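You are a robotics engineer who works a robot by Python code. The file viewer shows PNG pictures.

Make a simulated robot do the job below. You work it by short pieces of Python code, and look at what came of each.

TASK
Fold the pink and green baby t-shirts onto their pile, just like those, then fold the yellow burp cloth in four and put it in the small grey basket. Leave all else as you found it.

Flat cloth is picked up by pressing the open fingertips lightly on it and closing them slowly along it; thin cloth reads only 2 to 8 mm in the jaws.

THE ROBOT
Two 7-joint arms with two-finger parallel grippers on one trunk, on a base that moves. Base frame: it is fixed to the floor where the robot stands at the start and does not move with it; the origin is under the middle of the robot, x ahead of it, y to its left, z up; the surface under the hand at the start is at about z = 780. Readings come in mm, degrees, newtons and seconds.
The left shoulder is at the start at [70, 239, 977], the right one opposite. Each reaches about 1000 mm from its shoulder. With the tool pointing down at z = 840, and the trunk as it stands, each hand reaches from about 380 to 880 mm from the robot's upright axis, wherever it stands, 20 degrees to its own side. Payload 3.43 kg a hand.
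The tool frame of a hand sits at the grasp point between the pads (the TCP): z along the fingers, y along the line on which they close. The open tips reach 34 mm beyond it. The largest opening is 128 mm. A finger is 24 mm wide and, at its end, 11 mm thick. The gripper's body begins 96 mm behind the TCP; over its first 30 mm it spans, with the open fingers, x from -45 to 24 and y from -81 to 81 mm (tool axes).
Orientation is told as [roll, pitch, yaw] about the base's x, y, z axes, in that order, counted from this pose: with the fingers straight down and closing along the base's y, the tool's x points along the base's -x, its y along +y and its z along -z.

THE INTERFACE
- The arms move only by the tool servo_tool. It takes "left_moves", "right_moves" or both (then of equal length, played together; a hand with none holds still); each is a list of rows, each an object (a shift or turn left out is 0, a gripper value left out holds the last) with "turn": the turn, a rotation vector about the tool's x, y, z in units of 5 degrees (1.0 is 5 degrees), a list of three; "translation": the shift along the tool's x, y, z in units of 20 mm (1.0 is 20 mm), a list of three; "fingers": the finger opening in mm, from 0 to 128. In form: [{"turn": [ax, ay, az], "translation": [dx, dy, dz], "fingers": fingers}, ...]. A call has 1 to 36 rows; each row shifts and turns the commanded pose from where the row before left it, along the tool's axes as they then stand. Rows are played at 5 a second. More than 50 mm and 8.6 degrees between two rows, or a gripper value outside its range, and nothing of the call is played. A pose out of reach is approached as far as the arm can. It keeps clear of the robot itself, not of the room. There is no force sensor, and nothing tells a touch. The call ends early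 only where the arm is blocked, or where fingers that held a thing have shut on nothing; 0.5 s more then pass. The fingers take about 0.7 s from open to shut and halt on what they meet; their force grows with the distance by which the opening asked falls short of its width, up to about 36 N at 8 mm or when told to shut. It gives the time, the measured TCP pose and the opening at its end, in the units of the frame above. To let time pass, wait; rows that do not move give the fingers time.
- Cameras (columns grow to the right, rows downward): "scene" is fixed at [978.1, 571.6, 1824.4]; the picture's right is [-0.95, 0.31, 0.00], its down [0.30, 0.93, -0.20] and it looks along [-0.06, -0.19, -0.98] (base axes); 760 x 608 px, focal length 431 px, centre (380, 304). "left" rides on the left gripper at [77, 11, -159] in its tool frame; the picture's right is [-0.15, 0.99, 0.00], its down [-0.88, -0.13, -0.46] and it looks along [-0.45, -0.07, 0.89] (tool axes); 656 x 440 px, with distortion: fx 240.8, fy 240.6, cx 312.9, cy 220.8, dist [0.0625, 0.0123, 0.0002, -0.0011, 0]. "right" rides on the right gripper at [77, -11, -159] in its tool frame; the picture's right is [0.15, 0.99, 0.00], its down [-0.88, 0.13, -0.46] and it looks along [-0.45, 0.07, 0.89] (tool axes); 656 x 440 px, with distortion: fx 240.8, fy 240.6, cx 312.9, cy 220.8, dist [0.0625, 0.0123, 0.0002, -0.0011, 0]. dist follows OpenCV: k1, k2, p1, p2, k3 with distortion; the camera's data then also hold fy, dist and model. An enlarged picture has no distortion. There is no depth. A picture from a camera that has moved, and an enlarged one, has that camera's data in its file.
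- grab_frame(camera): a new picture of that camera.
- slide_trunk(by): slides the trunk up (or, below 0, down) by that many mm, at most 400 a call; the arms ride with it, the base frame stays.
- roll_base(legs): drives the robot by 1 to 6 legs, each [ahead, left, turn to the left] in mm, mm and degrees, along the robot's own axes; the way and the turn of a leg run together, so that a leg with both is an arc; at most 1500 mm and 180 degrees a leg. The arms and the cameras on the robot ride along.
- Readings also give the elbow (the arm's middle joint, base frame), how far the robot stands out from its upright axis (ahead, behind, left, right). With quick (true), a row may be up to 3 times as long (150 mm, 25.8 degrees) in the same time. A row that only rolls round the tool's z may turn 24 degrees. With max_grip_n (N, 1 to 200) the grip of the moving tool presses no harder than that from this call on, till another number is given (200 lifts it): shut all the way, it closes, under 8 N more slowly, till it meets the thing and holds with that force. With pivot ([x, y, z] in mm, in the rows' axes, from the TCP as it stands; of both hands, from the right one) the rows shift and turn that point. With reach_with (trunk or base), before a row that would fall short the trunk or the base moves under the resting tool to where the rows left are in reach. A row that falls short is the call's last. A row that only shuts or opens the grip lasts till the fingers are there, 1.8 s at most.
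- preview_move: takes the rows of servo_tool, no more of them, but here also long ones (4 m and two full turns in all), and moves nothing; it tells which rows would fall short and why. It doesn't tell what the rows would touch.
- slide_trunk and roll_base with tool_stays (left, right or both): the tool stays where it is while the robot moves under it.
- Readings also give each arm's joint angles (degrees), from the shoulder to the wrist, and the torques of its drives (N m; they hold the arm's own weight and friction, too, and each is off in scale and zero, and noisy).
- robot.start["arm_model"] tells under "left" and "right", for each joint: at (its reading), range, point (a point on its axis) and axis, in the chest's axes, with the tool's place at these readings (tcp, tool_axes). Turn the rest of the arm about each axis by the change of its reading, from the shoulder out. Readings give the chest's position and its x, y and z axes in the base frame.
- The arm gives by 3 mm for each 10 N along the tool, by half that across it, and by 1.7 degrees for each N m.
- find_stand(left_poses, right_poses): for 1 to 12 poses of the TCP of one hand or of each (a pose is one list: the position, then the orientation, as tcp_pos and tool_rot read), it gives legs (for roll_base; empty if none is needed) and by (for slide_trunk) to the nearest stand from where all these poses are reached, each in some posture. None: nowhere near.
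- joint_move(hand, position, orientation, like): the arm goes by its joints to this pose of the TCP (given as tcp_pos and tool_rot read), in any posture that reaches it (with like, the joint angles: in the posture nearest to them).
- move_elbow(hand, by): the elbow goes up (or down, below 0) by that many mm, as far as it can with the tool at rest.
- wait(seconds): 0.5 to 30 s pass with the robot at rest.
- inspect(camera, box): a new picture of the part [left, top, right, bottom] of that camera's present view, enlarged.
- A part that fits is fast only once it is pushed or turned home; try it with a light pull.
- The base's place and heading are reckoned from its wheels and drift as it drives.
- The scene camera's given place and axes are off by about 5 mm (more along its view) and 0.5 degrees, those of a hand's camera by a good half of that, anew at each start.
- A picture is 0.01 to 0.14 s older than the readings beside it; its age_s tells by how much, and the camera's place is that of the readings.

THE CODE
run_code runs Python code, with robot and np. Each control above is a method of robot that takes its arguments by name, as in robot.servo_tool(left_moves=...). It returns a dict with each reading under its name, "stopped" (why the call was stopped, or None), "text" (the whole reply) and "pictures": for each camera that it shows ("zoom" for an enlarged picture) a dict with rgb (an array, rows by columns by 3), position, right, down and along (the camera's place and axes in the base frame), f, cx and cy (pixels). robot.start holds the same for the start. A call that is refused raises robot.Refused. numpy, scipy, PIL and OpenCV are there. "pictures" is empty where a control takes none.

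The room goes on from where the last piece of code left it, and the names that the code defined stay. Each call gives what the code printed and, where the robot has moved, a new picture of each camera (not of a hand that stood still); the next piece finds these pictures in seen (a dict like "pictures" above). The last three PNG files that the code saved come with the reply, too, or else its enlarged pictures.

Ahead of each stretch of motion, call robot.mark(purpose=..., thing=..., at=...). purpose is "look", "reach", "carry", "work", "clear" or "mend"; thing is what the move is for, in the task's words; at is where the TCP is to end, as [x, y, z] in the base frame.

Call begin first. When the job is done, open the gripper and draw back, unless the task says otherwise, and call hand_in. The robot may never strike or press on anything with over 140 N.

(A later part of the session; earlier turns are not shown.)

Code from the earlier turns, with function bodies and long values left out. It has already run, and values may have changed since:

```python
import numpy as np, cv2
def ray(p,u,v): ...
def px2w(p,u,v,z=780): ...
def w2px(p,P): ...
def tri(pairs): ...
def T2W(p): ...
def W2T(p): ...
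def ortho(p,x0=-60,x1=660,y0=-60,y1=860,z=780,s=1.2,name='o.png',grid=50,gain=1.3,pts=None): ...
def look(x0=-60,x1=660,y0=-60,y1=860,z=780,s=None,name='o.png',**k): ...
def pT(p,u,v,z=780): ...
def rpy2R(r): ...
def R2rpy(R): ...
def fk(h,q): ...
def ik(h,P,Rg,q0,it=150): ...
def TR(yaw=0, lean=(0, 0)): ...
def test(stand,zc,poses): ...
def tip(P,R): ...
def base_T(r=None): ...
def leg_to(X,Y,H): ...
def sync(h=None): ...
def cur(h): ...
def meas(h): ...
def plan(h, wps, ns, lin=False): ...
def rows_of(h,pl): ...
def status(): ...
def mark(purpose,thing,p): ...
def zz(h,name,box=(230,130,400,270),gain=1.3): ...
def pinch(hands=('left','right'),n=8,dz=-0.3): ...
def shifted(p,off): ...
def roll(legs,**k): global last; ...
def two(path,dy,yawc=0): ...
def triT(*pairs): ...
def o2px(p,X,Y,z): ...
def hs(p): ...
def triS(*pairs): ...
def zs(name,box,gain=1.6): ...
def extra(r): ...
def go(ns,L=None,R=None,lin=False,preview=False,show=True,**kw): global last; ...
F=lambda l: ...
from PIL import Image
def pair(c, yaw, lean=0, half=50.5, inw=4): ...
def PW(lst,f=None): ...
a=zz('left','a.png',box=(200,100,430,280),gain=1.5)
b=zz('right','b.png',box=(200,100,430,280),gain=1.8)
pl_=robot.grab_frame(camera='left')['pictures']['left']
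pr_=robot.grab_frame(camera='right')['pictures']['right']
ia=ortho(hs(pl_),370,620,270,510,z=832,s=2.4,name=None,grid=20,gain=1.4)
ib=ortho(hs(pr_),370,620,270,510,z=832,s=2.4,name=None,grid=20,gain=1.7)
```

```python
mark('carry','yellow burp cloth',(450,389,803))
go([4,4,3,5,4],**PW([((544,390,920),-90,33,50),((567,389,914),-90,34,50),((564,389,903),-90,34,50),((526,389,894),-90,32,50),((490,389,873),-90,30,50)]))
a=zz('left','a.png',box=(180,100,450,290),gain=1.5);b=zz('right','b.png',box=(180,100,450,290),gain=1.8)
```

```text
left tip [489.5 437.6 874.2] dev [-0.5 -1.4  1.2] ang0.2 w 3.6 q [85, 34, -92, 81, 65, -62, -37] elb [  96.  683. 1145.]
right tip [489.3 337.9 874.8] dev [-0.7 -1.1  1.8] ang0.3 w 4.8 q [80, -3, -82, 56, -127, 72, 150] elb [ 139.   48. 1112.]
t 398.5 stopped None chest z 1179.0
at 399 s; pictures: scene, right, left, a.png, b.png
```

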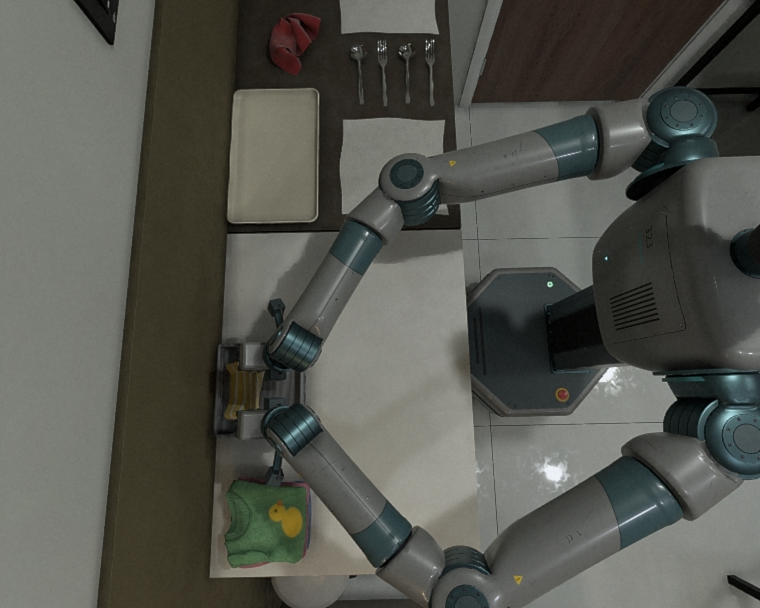

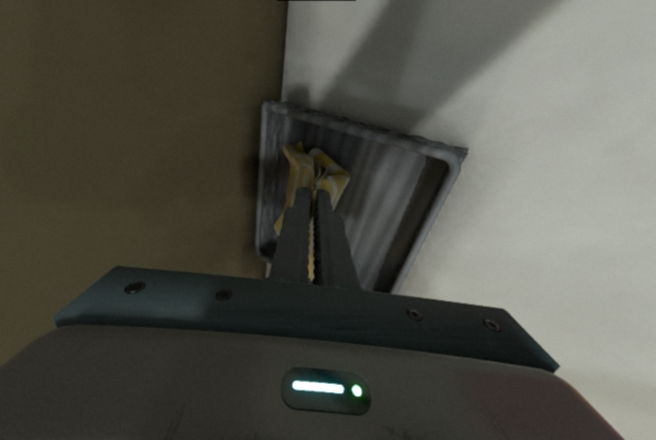

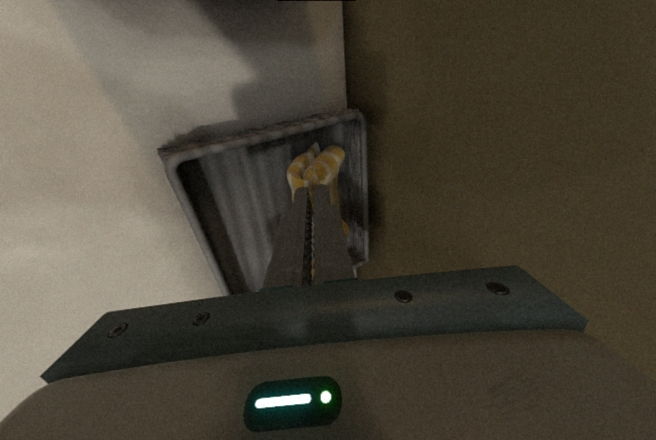

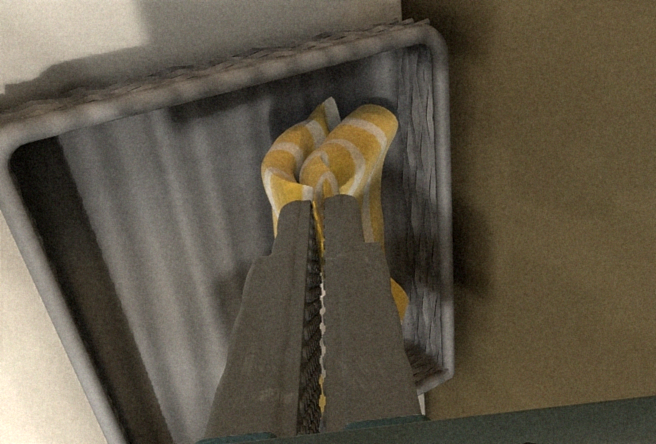

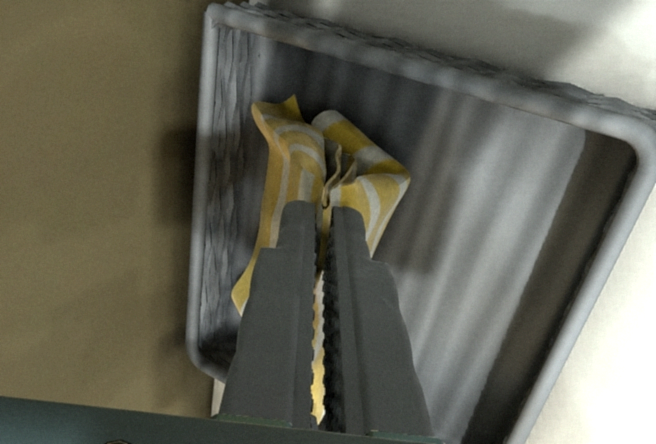

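```python
for n,(p_,uv,z) in dict(botL=(a,(331,98),787),botR=(b,(325,112),787),topL=(a,(385,108),797),topR=(b,(295,97),790),knee=(b,(408,178),800),farfloorL=(a,(398,70),785),farfloorR=(b,(250,60),785)).items():
    print(n,pT(hs(p_),*uv,z).round(1))
p=look(370,620,270,510,z=790,name='v1.png',grid=20,gain=2.2)
```

```text
botL [549.6 459.4 787. ]
botR [542.3 321.4 787. ]
topL [574.7 449.3 797. ]
topR [559.  317.7 790. ]
knee [487.2 335.5 800. ]
farfloorL [593.4 462.9 785. ]
farfloorR [592.2 307.4 785. ]
at 399 s; pictures: v1.png
```

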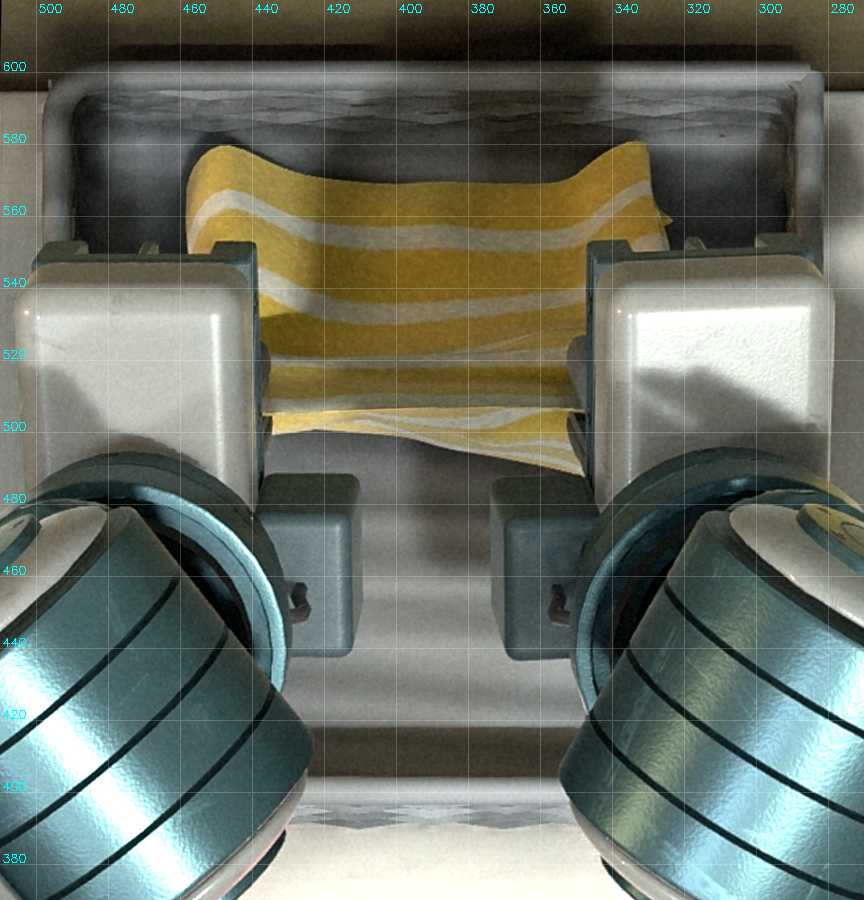

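```python
mark('carry','yellow burp cloth',(439,390,803))
go([3,3,3,3],**PW([((461,390,858),-90,27,50),((436,390,836),-90,22,50),((436,390,815),-90,18,50),((440,390,803),-90,18,50)]))
a=zz('left','a.png',box=(180,100,450,290),gain=1.5);b=zz('right','b.png',box=(180,100,450,290),gain=1.8)
p=look(370,620,270,510,z=795,name='v1.png',grid=20,gain=2.2)
```

```text
left tip [440.  438.4 804.9] dev [-0.  -1.6  1.9] ang0.3 w 3.6 q [82, 33, -93, 79, 73, -66, -40] elb [  96.  678. 1122.]
right tip [439.8 338.6 805.5] dev [-0.2 -1.4  2.5] ang0.2 w 4.8 q [76, -4, -81, 54, -120, 76, 147] elb [ 132.   56. 1079.]
t 401.4 stopped None chest z 1179.1
at 401 s; pictures: scene, right, left, a.png, b.png, v1.png
```

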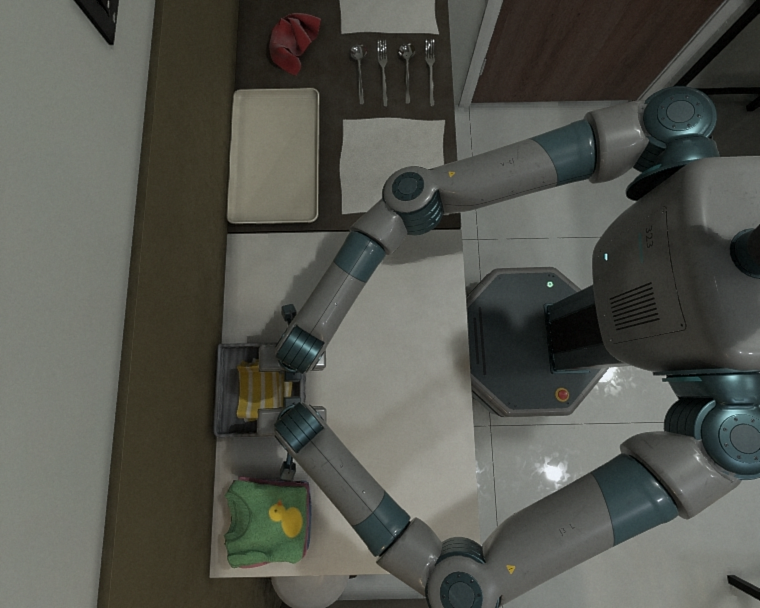

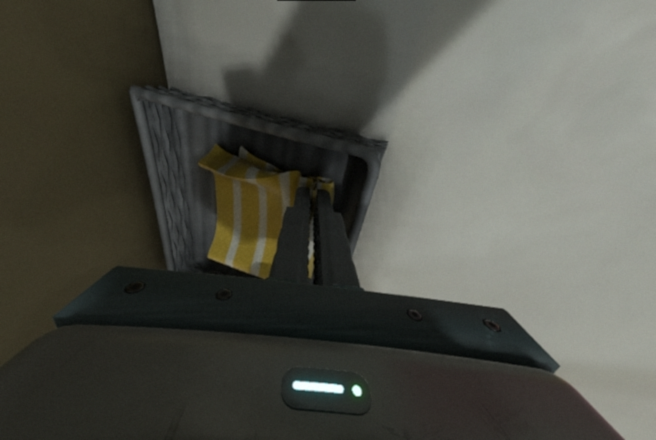

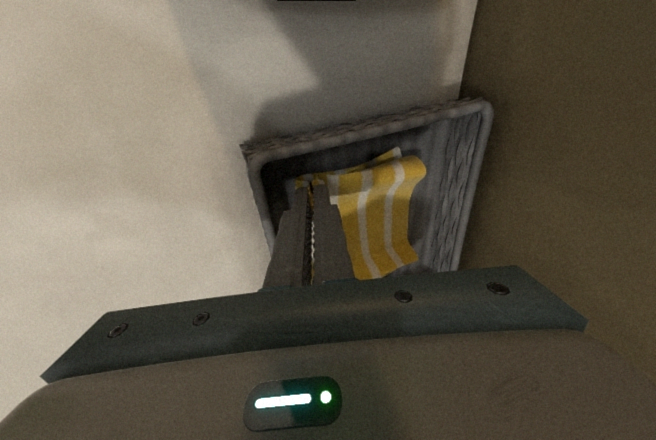

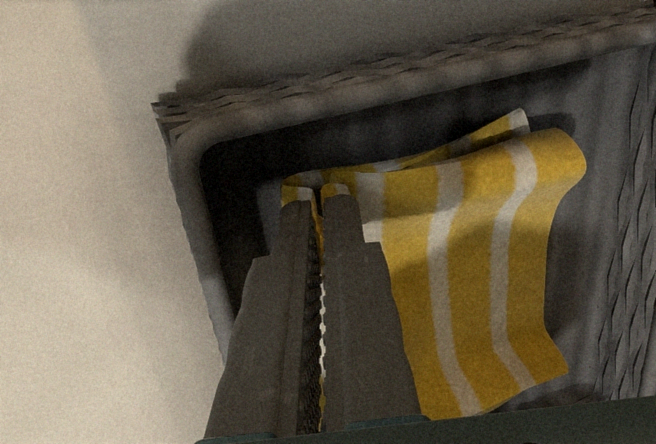

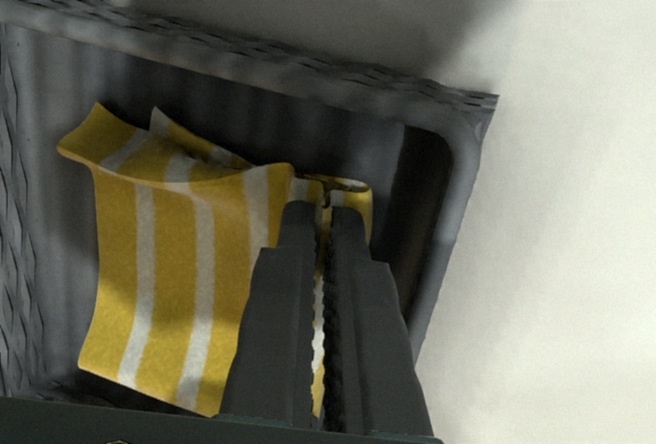

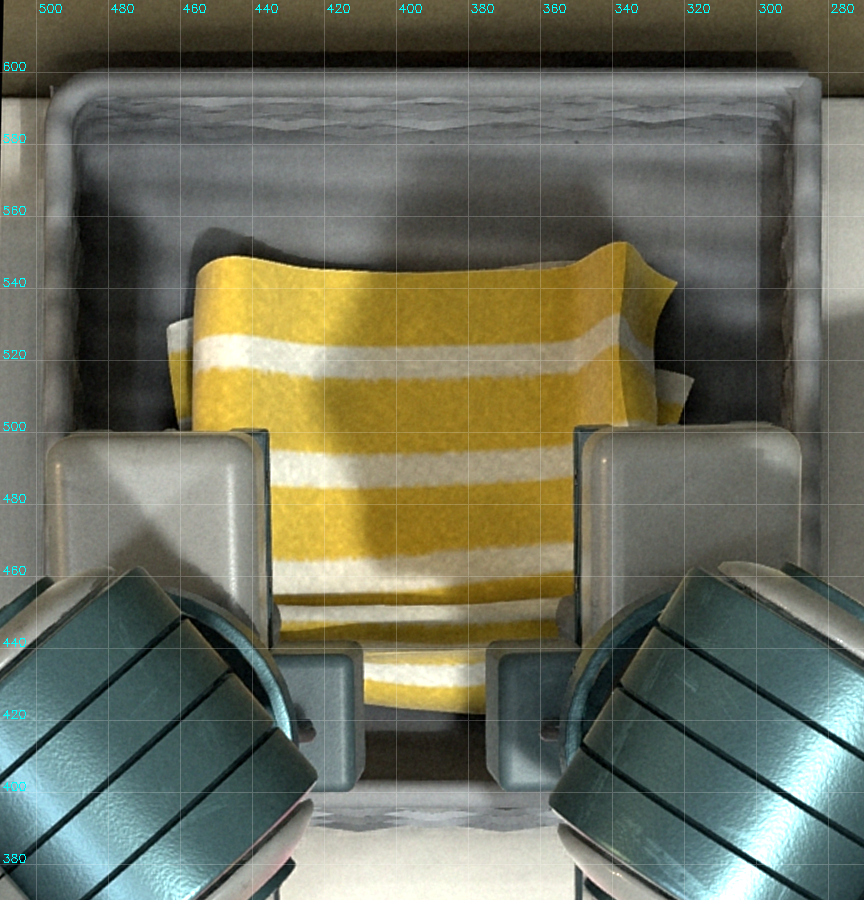

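```python
mark('clear','yellow burp cloth',(400,390,900))
def P1(c,l,half,f):
    (lp,lR),(rp,rR)=pair(c,-90,l,half);return (lp,lR,f),(rp,rR,f)
ws=[P1((446,390,806),18,50,24),P1((446,390,806),18,50,24),P1((440,390,836),18,50,28),P1((415,390,905),18,85,40)]
go([4,1,4,5],L=[w[0] for w in ws],R=[w[1] for w in ws])
a=zz('left','a.png',box=(220,110,490,300),gain=1.5);b=zz('right','b.png',box=(150,110,420,300),gain=1.8)
p=look(370,620,270,510,z=795,name='v1.png',grid=20,gain=2.0)
```

```text
left tip [414.6 473.4 906.7] dev [-0.4 -1.6  1.7] ang0.3 w 40.0 q [90, 40, -92, 88, 79, -73, -40] elb [  73.  723. 1175.]
right tip [414.6 303.4 906.9] dev [-0.4 -1.6  1.9] ang0.1 w 41.2 q [82, 4, -78, 70, -116, 87, 153] elb [ 145.   -3. 1124.]
t 405.5 stopped None chest z 1173.9
at 406 s; pictures: scene, right, left, a.png, b.png, v1.png
```

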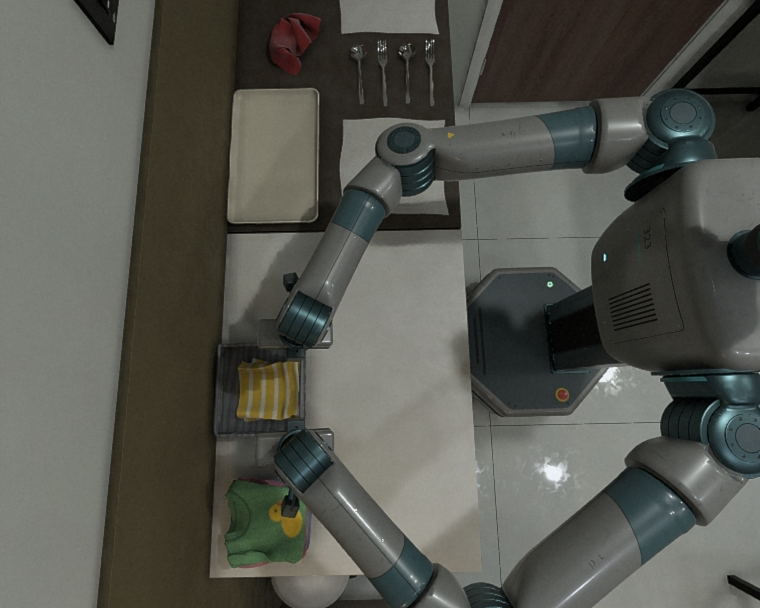

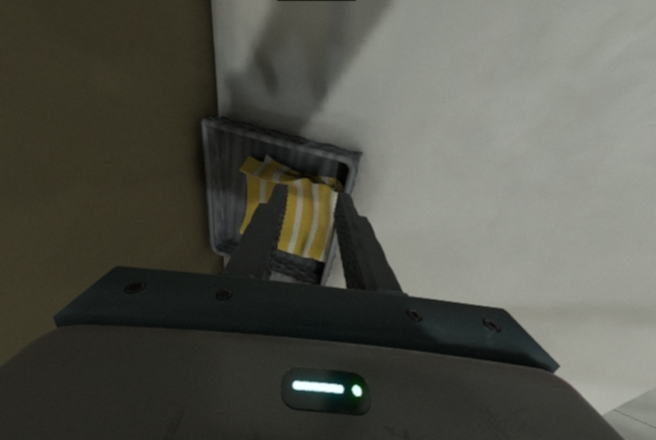

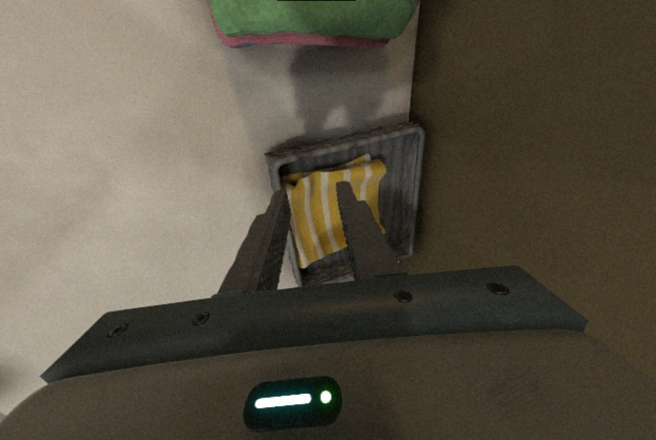

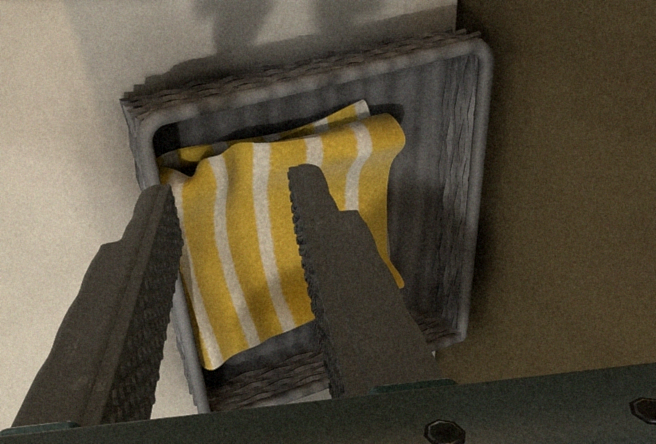

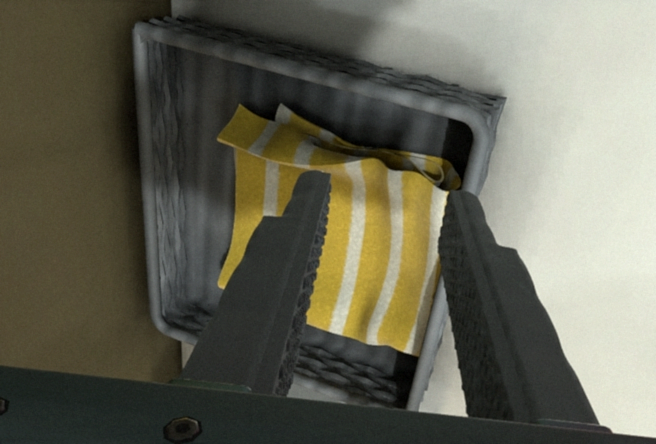

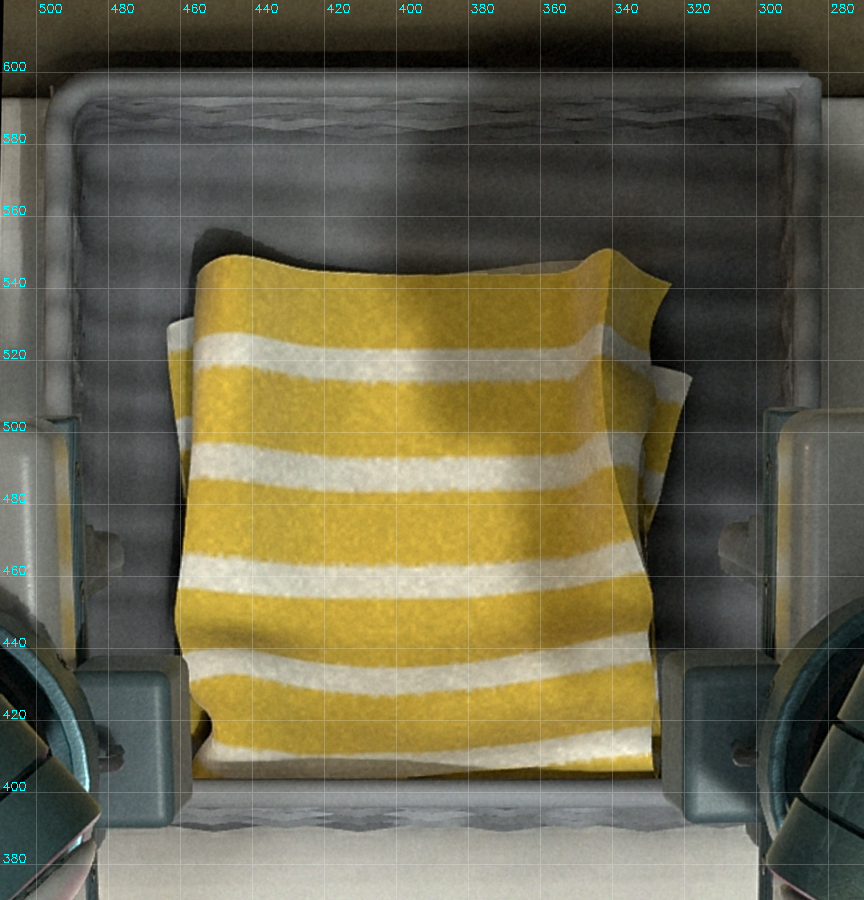

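```python
a=zz('left','a.png',box=(275,145,395,225),gain=1.6);b=zz('right','b.png',box=(235,145,355,225),gain=2.0)
a2=zz('left','c.png',box=(270,170,400,280),gain=1.6)
```

```text
at 406 s; pictures: a.png, b.png, c.png
```

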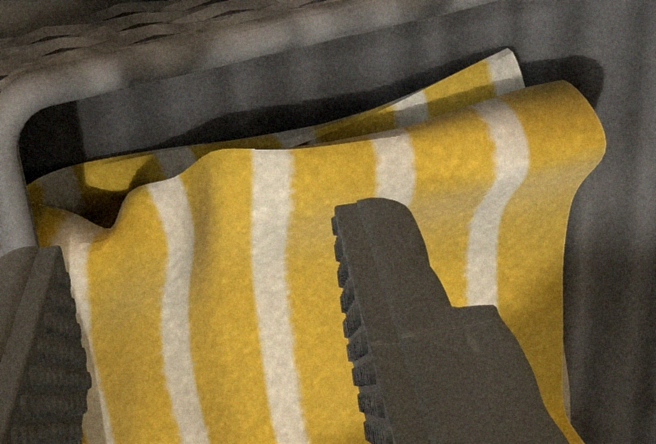

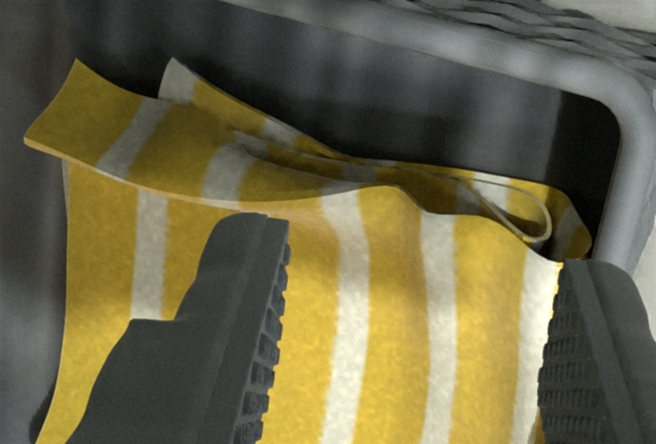

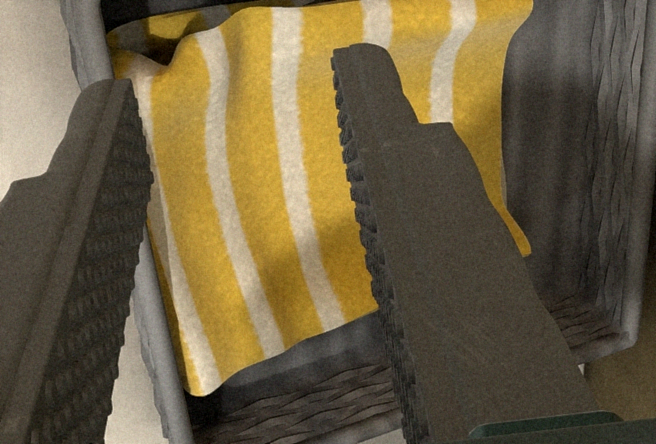

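```python
print('fold right');triS((hs(a2),(203,392)),(p,o2px(p,409,329,795)))
print('stripe2 right');triS((hs(a2),(268,356)),(p,o2px(p,440,330,795)))
print('crease top');triS((hs(b),(26,141)),(p,o2px(p,551,341,795)))
print('corner top');triS((hs(b),(77,60)),(p,o2px(p,541,324,795)))
print('corner bottom');triS((hs(b),(172,58)),(p,o2px(p,515,318,795)))
print('corner bottom L');triS((hs(a),(508,47)),(p,o2px(p,530,464,795)))
s0=robot.start['pictures']['scene']['rgb'];s1=robot.grab_frame(camera='scene')['pictures']['scene']['rgb']
Image.fromarray(np.clip(np.hstack([s0[:,180:520],s1[:,180:520]])*1.4,0,255).astype(np.uint8)).resize((1224,1094)).save('cmp.png')
```

```text
fold right
[404.9 330.8 823.4] [array([-3.4,  0.6]), array([-3. , -0.1])]
stripe2 right
[434.3 331.5 817.5] [array([ 2.1, -0.4]), array([ 2. , -0.1])]
crease top
[548.8 340.6 806.8] [array([6.7, 4.6]), array([-4. , -2.4])]
corner top
[544.3 322.5 790.3] [array([7., 5.]), array([-4.1, -2.6])]
corner bottom
[518.9 316.5 787.7] [array([6.7, 4.3]), array([-4., -2.])]
corner bottom L
[528.3 463.6 799.8] [array([ 0.9, -0.6]), array([ 0.6, -0.3])]
at 406 s; pictures: cmp.png
```

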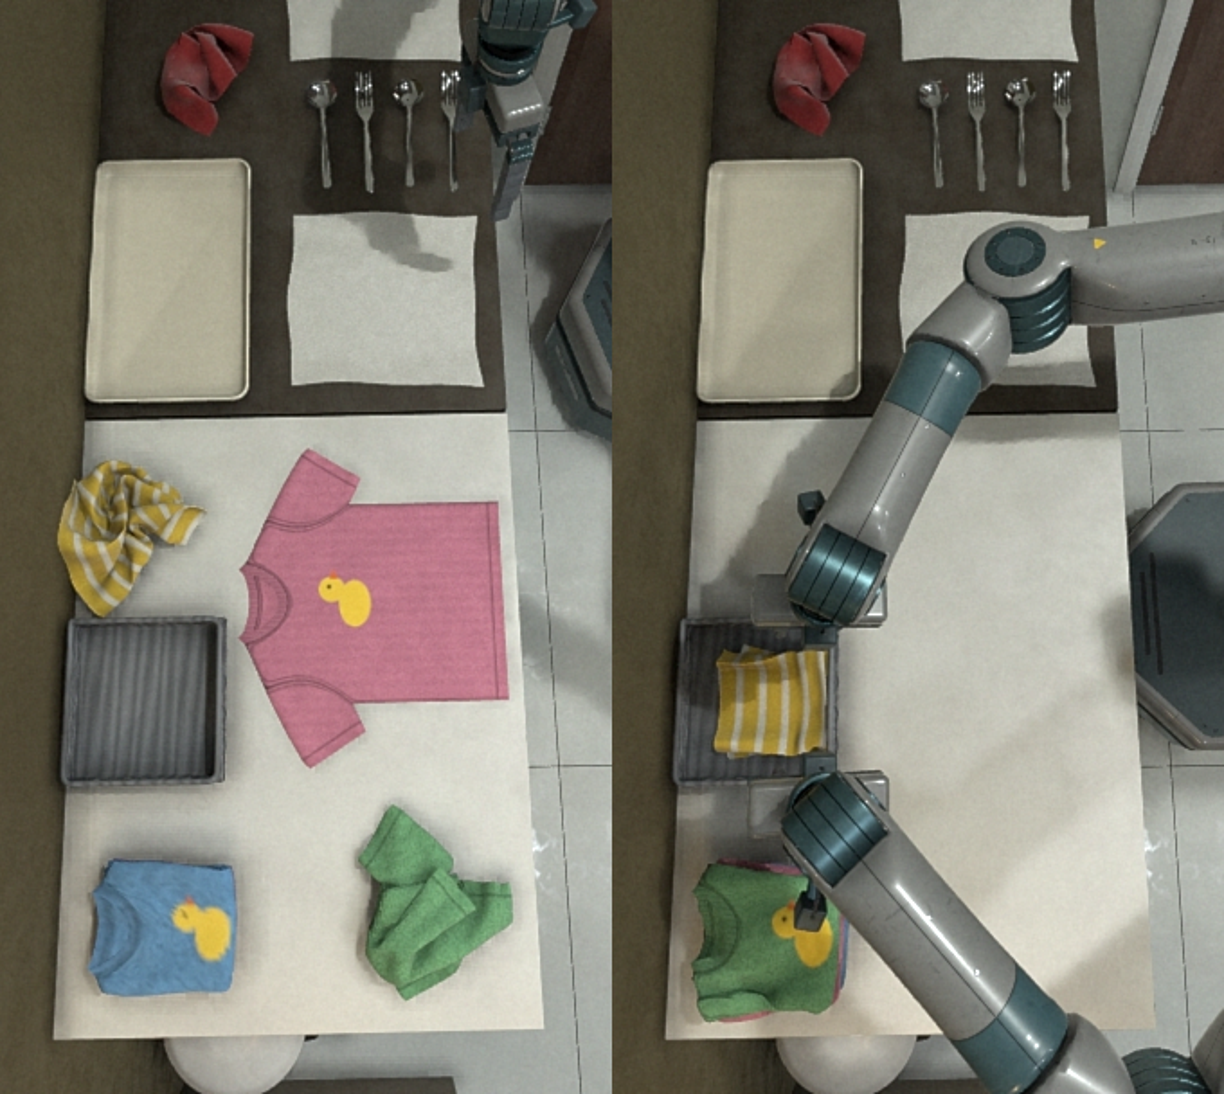

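```python
mark('work','yellow burp cloth',(420,393,788))
w=P1((420,393,850),-8,48,0)
go([7],L=[w[0]],R=[w[1]])
pl_=robot.grab_frame(camera='left')['pictures']['left'];pr_=robot.grab_frame(camera='right')['pictures']['right']
ia=ortho(hs(pl_),370,520,270,510,z=832,s=2.6,name=None,grid=20,gain=1.5)
ib=ortho(hs(pr_),370,520,270,510,z=832,s=2.6,name=None,grid=20,gain=1.8)
Image.fromarray(np.hstack([ia,ib])).save('e.png')
a=zz('left','a.png',box=(230,120,430,260),gain=1.6);b=zz('right','b.png',box=(200,120,400,260),gain=2.0)
print([np.round(o2px(hs(a),*meas('left')[0])),np.round(o2px(hs(b),*meas('right')[0]))])
```

```text
Traceback (most recent call last):
  File "code117", line 3, in <module>
    go([7],L=[w[0]],R=[w[1]])
    ~~^^^^^^^^^^^^^^^^^^^^^^^
  File "code58", line 12, in go
    if 'every row is in reach' not in pv: raise RuntimeError(pv)
                                          ^^^^^^^^^^^^^^^^^^^^^^
RuntimeError: right hand would fall short: row 5, 6, 7 (row 5: the arm is stretched; short by 5.0 mm and 2.0 degrees; no clear posture reaches the last pose from here; it does with the base 100.0 mm ahead and 0.0 to the left; it does with the tool turned by [-9.0, -29.0, -2.0] degrees about the base axes; with reach_with the robot looks for a place from which the rows are in reach)
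at 406 s; pictures: scene
```

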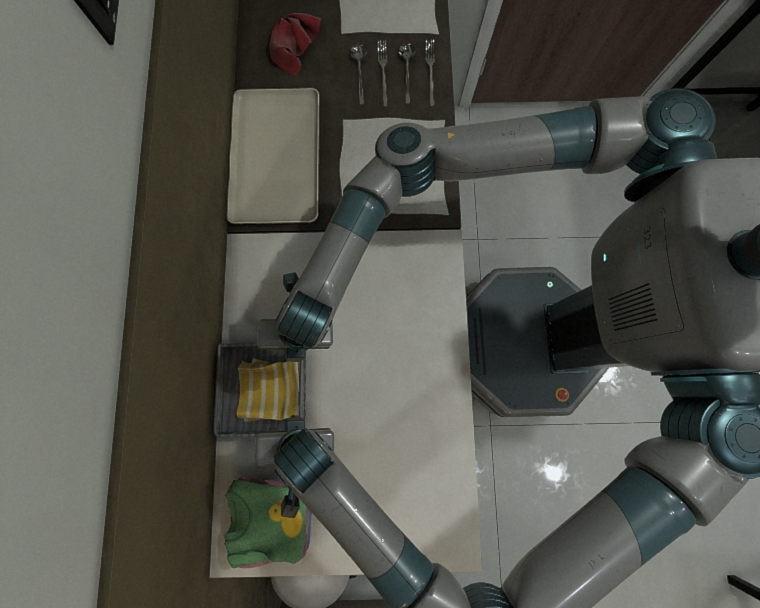

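```python
mark('work','yellow burp cloth',(418,393,788))
Lw=[((415,425,890),TR(-35,(4,0)),55),((420,394,850),TR(0,(-4,0)),62)]
Rw=[((320,190,935),TR(115,(12,0)),60),((230,90,950),TR(135,(8,0)),70)]
go([10,7],L=Lw,R=Rw,preview=True)
go([10,7],L=Lw,R=Rw)
pl_=robot.grab_frame(camera='left')['pictures']['left']
ia=ortho(hs(pl_),370,560,270,510,z=832,s=3,name='e.png',grid=20,gain=1.5)
a=zz('left','a.png',box=(190,110,440,280),gain=1.6)
```

```text
max step 25 mm 7.7 deg every row is in reach
left tip [419.9 392.8 851.6] dev [-0.1 -1.2  1.6] ang0.2 w 61.2 q [86, 17, -91, 54, 90, -90, 37] elb [ 140.  569. 1147.]
right tip [230.6  88.7 950.7] dev [ 0.6 -1.3  0.7] ang0.2 w 70.0 q [85, 35, -76, 115, -97, 100, 122] elb [  84. -228. 1151.]
t 410.3 stopped None chest z 1173.9
at 410 s; pictures: scene, right, left, e.png, a.png
```

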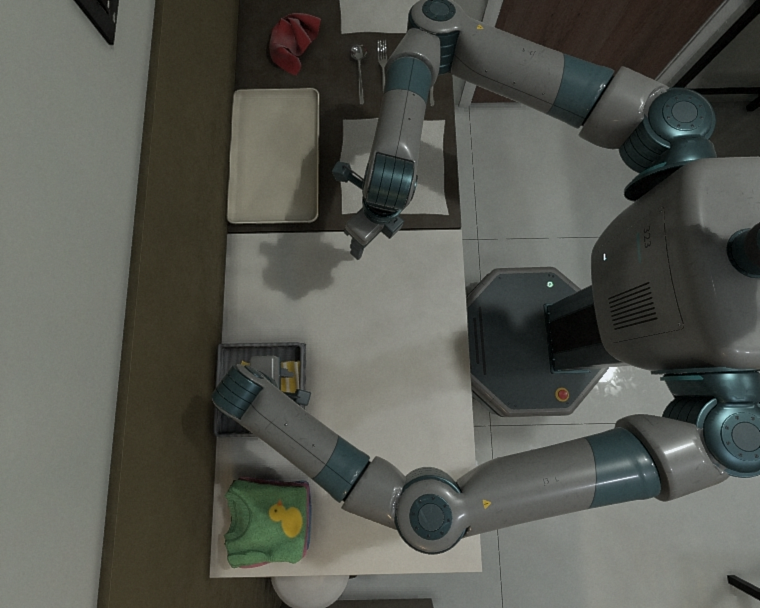

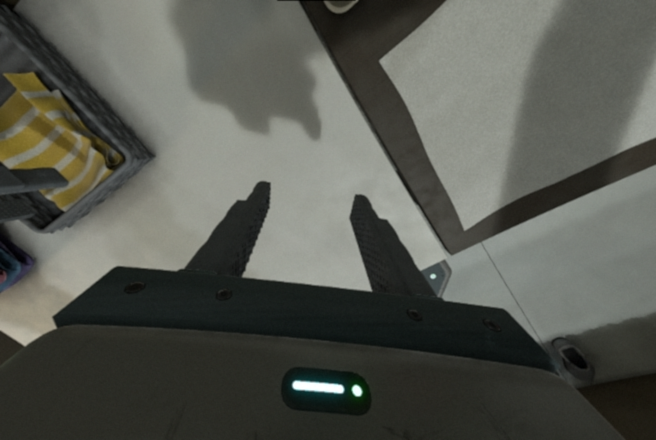

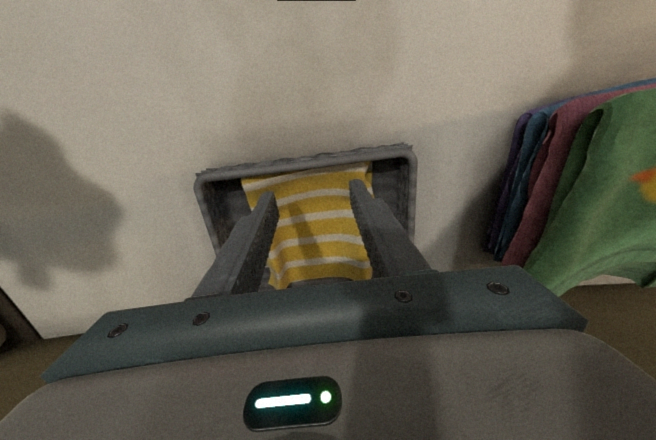

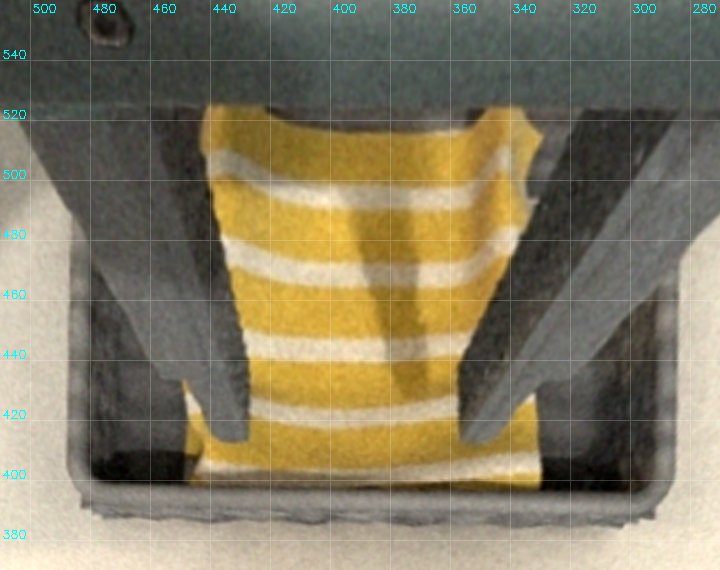

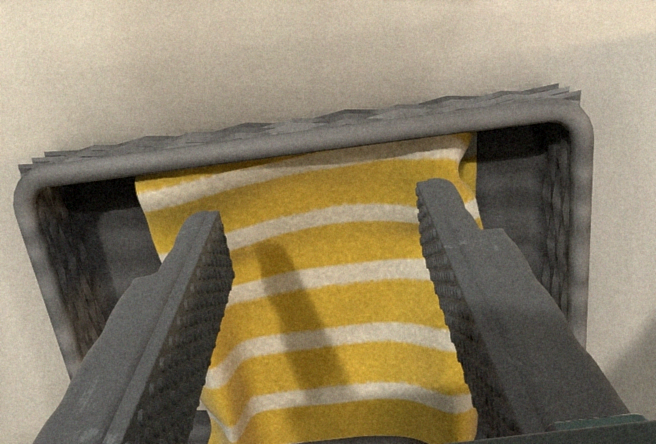

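```python
go([3,7,2],L=[((416,393,826),None,None),((416,393,787),None,None),((416,393,787),None,None)])
a=zz('left','a.png',box=(190,110,440,280),gain=1.6)
b=zz('right','b.png',box=(0,50,170,240),gain=2.0)
```

```text
left tip [416.8 392.4 790.5] dev [ 0.8 -0.6  3.5] ang0.6 w 61.2 q [82, 17, -91, 52, 87, -85, 36] elb [ 137.  564. 1111.]
right tip [230.   89.  951.1] dev [-0.  -1.   1.1] ang0.2 w 70.0 q [85, 35, -76, 115, -97, 100, 122] elb [  84. -228. 1151.]
t 413.0 stopped None chest z 1173.9
at 413 s; pictures: scene, left, a.png, b.png
```

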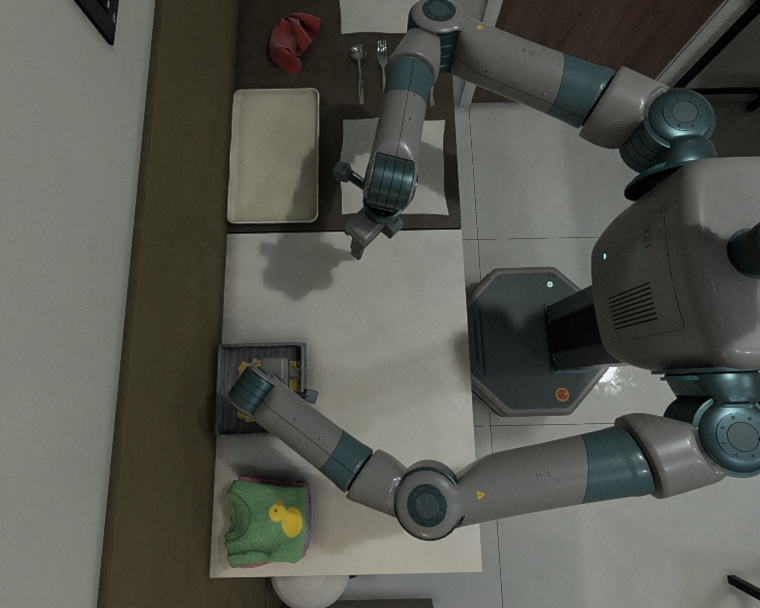

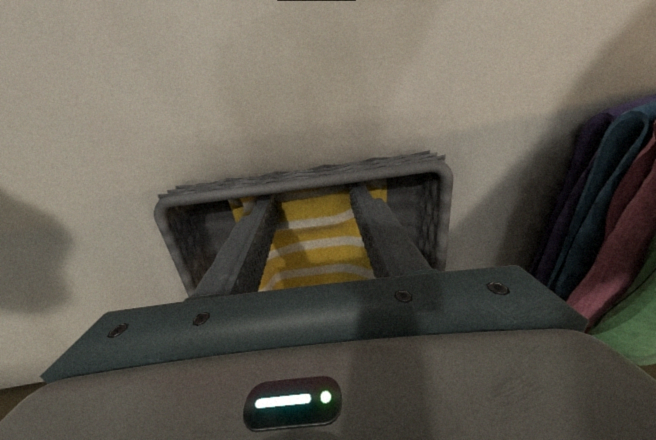

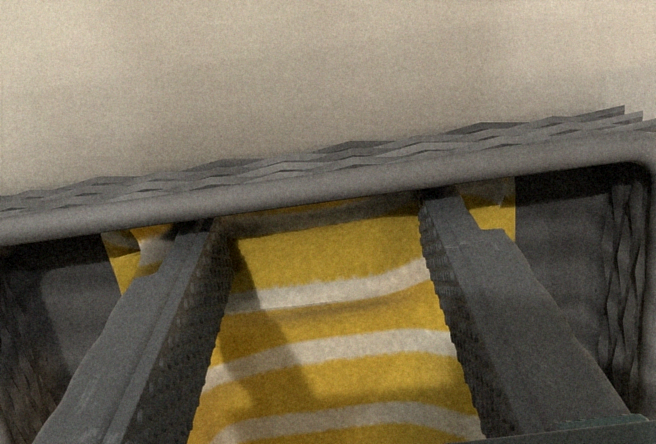

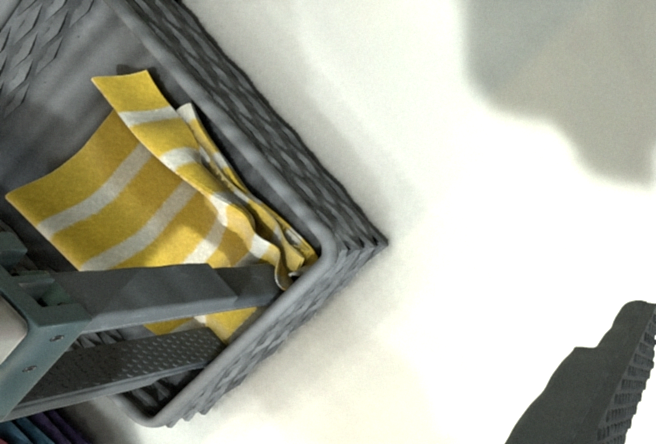

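```python
p=look(370,620,270,510,z=795,name='v1.png',grid=20,gain=2.0)
b=zz('right','b.png',box=(10,60,140,200),gain=1.8)
```

```text
at 413 s; pictures: v1.png, b.png
```

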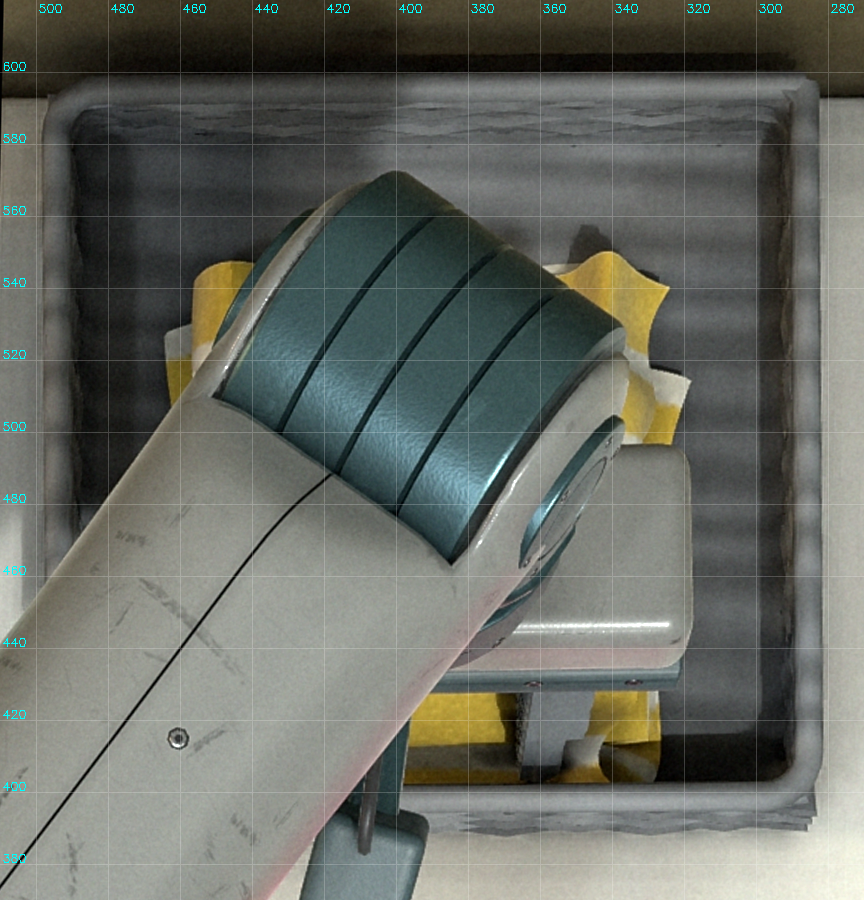

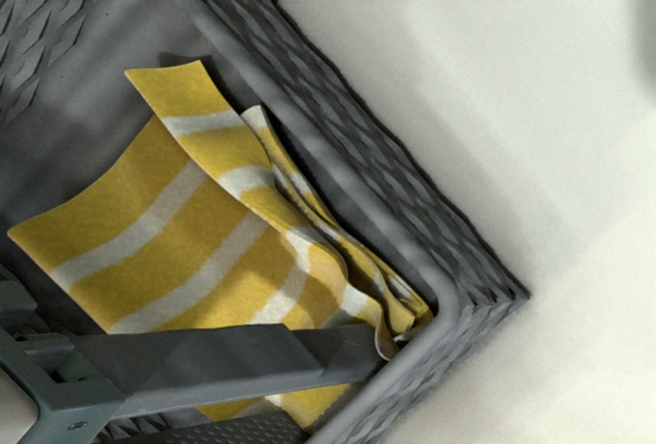

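```python
mark('work','yellow burp cloth',(436,393,788))
go([5],L=[((425,393,787),None,None)])
p=look(370,620,270,510,z=795,name='v1.png',grid=20,gain=2.0)
b=zz('right','b.png',box=(10,60,140,200),gain=1.8)
```

```text
left tip [423.8 391.3 789.7] dev [-1.2 -1.7  2.7] ang0.2 w 60.8 q [81, 15, -91, 49, 88, -86, 34] elb [ 139.  553. 1110.]
right tip [229.9  88.6 951.3] dev [-0.1 -1.4  1.3] ang0.2 w 70.0 q [85, 35, -76, 115, -97, 100, 122] elb [  84. -228. 1151.]
t 414.3 stopped None chest z 1173.9
at 414 s; pictures: scene, left, v1.png, b.png
```

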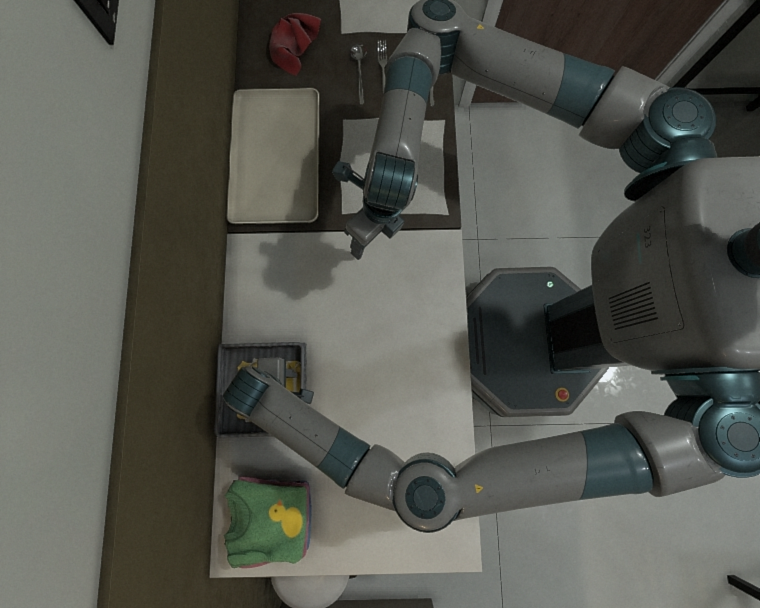

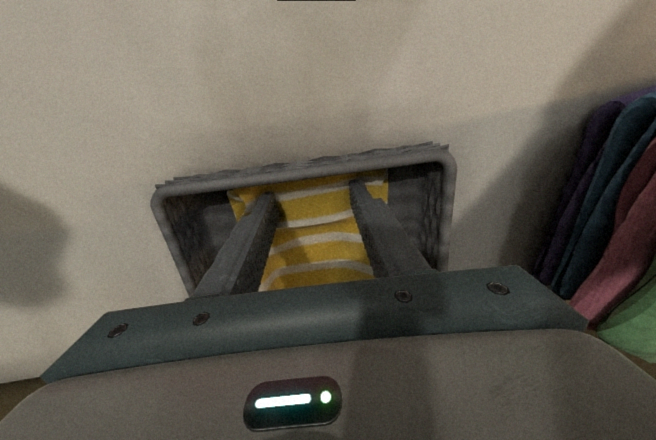

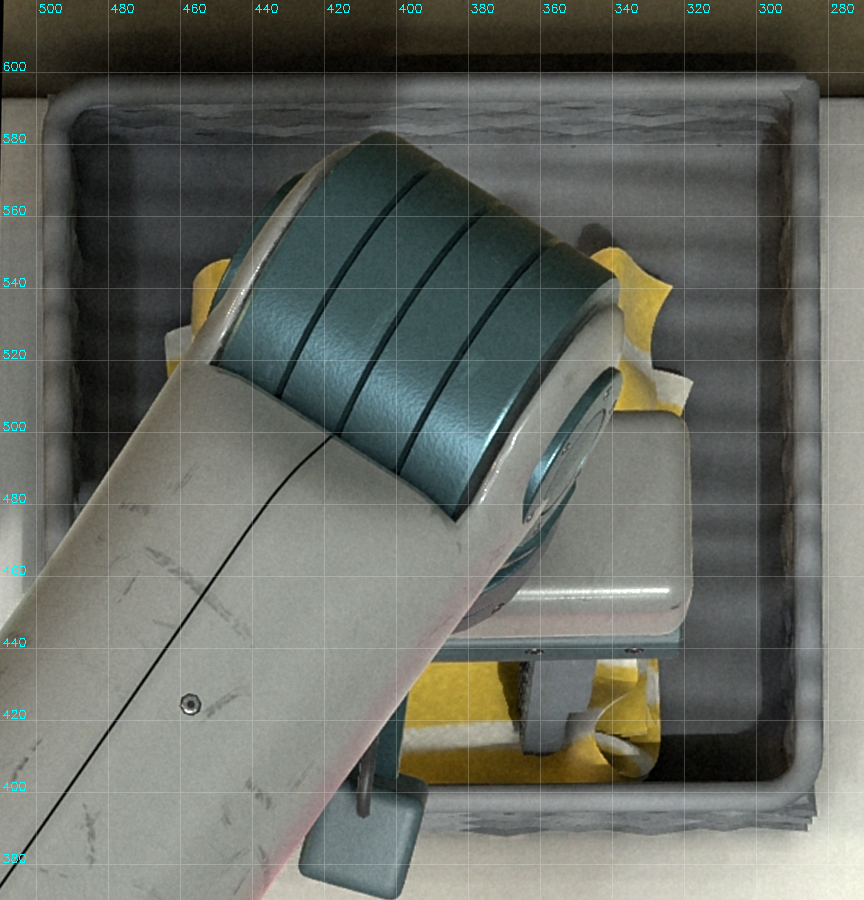

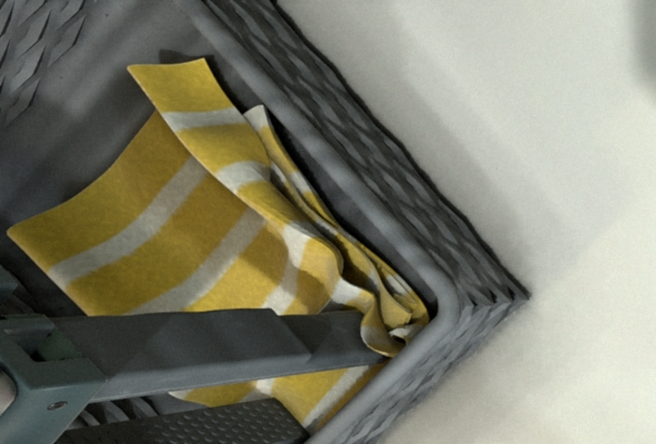

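```python
mark('clear','yellow burp cloth',(385,400,905))
go([4,2,5,5],L=[((415,393,788),None,None),((416,393,795),None,None),((418,393,850),None,None),((385,400,905),TR(0,(6,0)),None)])
p=look(370,620,270,510,z=795,name='v1.png',grid=20,gain=2.0)
b=zz('right','b.png',box=(0,60,140,220),gain=1.8)
a=zz('left','a.png',box=(220,150,420,290),gain=1.6)
```

```text
left tip [383.8 398.2 906.7] dev [-1.2 -1.8  1.7] ang0.2 w 61.2 q [90, 28, -89, 81, 85, -87, 53] elb [ 115.  647. 1174.]
right tip [230.1  88.8 951.1] dev [ 0.1 -1.2  1.1] ang0.2 w 70.0 q [85, 35, -76, 115, -97, 100, 122] elb [  84. -228. 1150.]
t 418.1 stopped None chest z 1172.4
at 418 s; pictures: scene, left, v1.png, b.png, a.png
```

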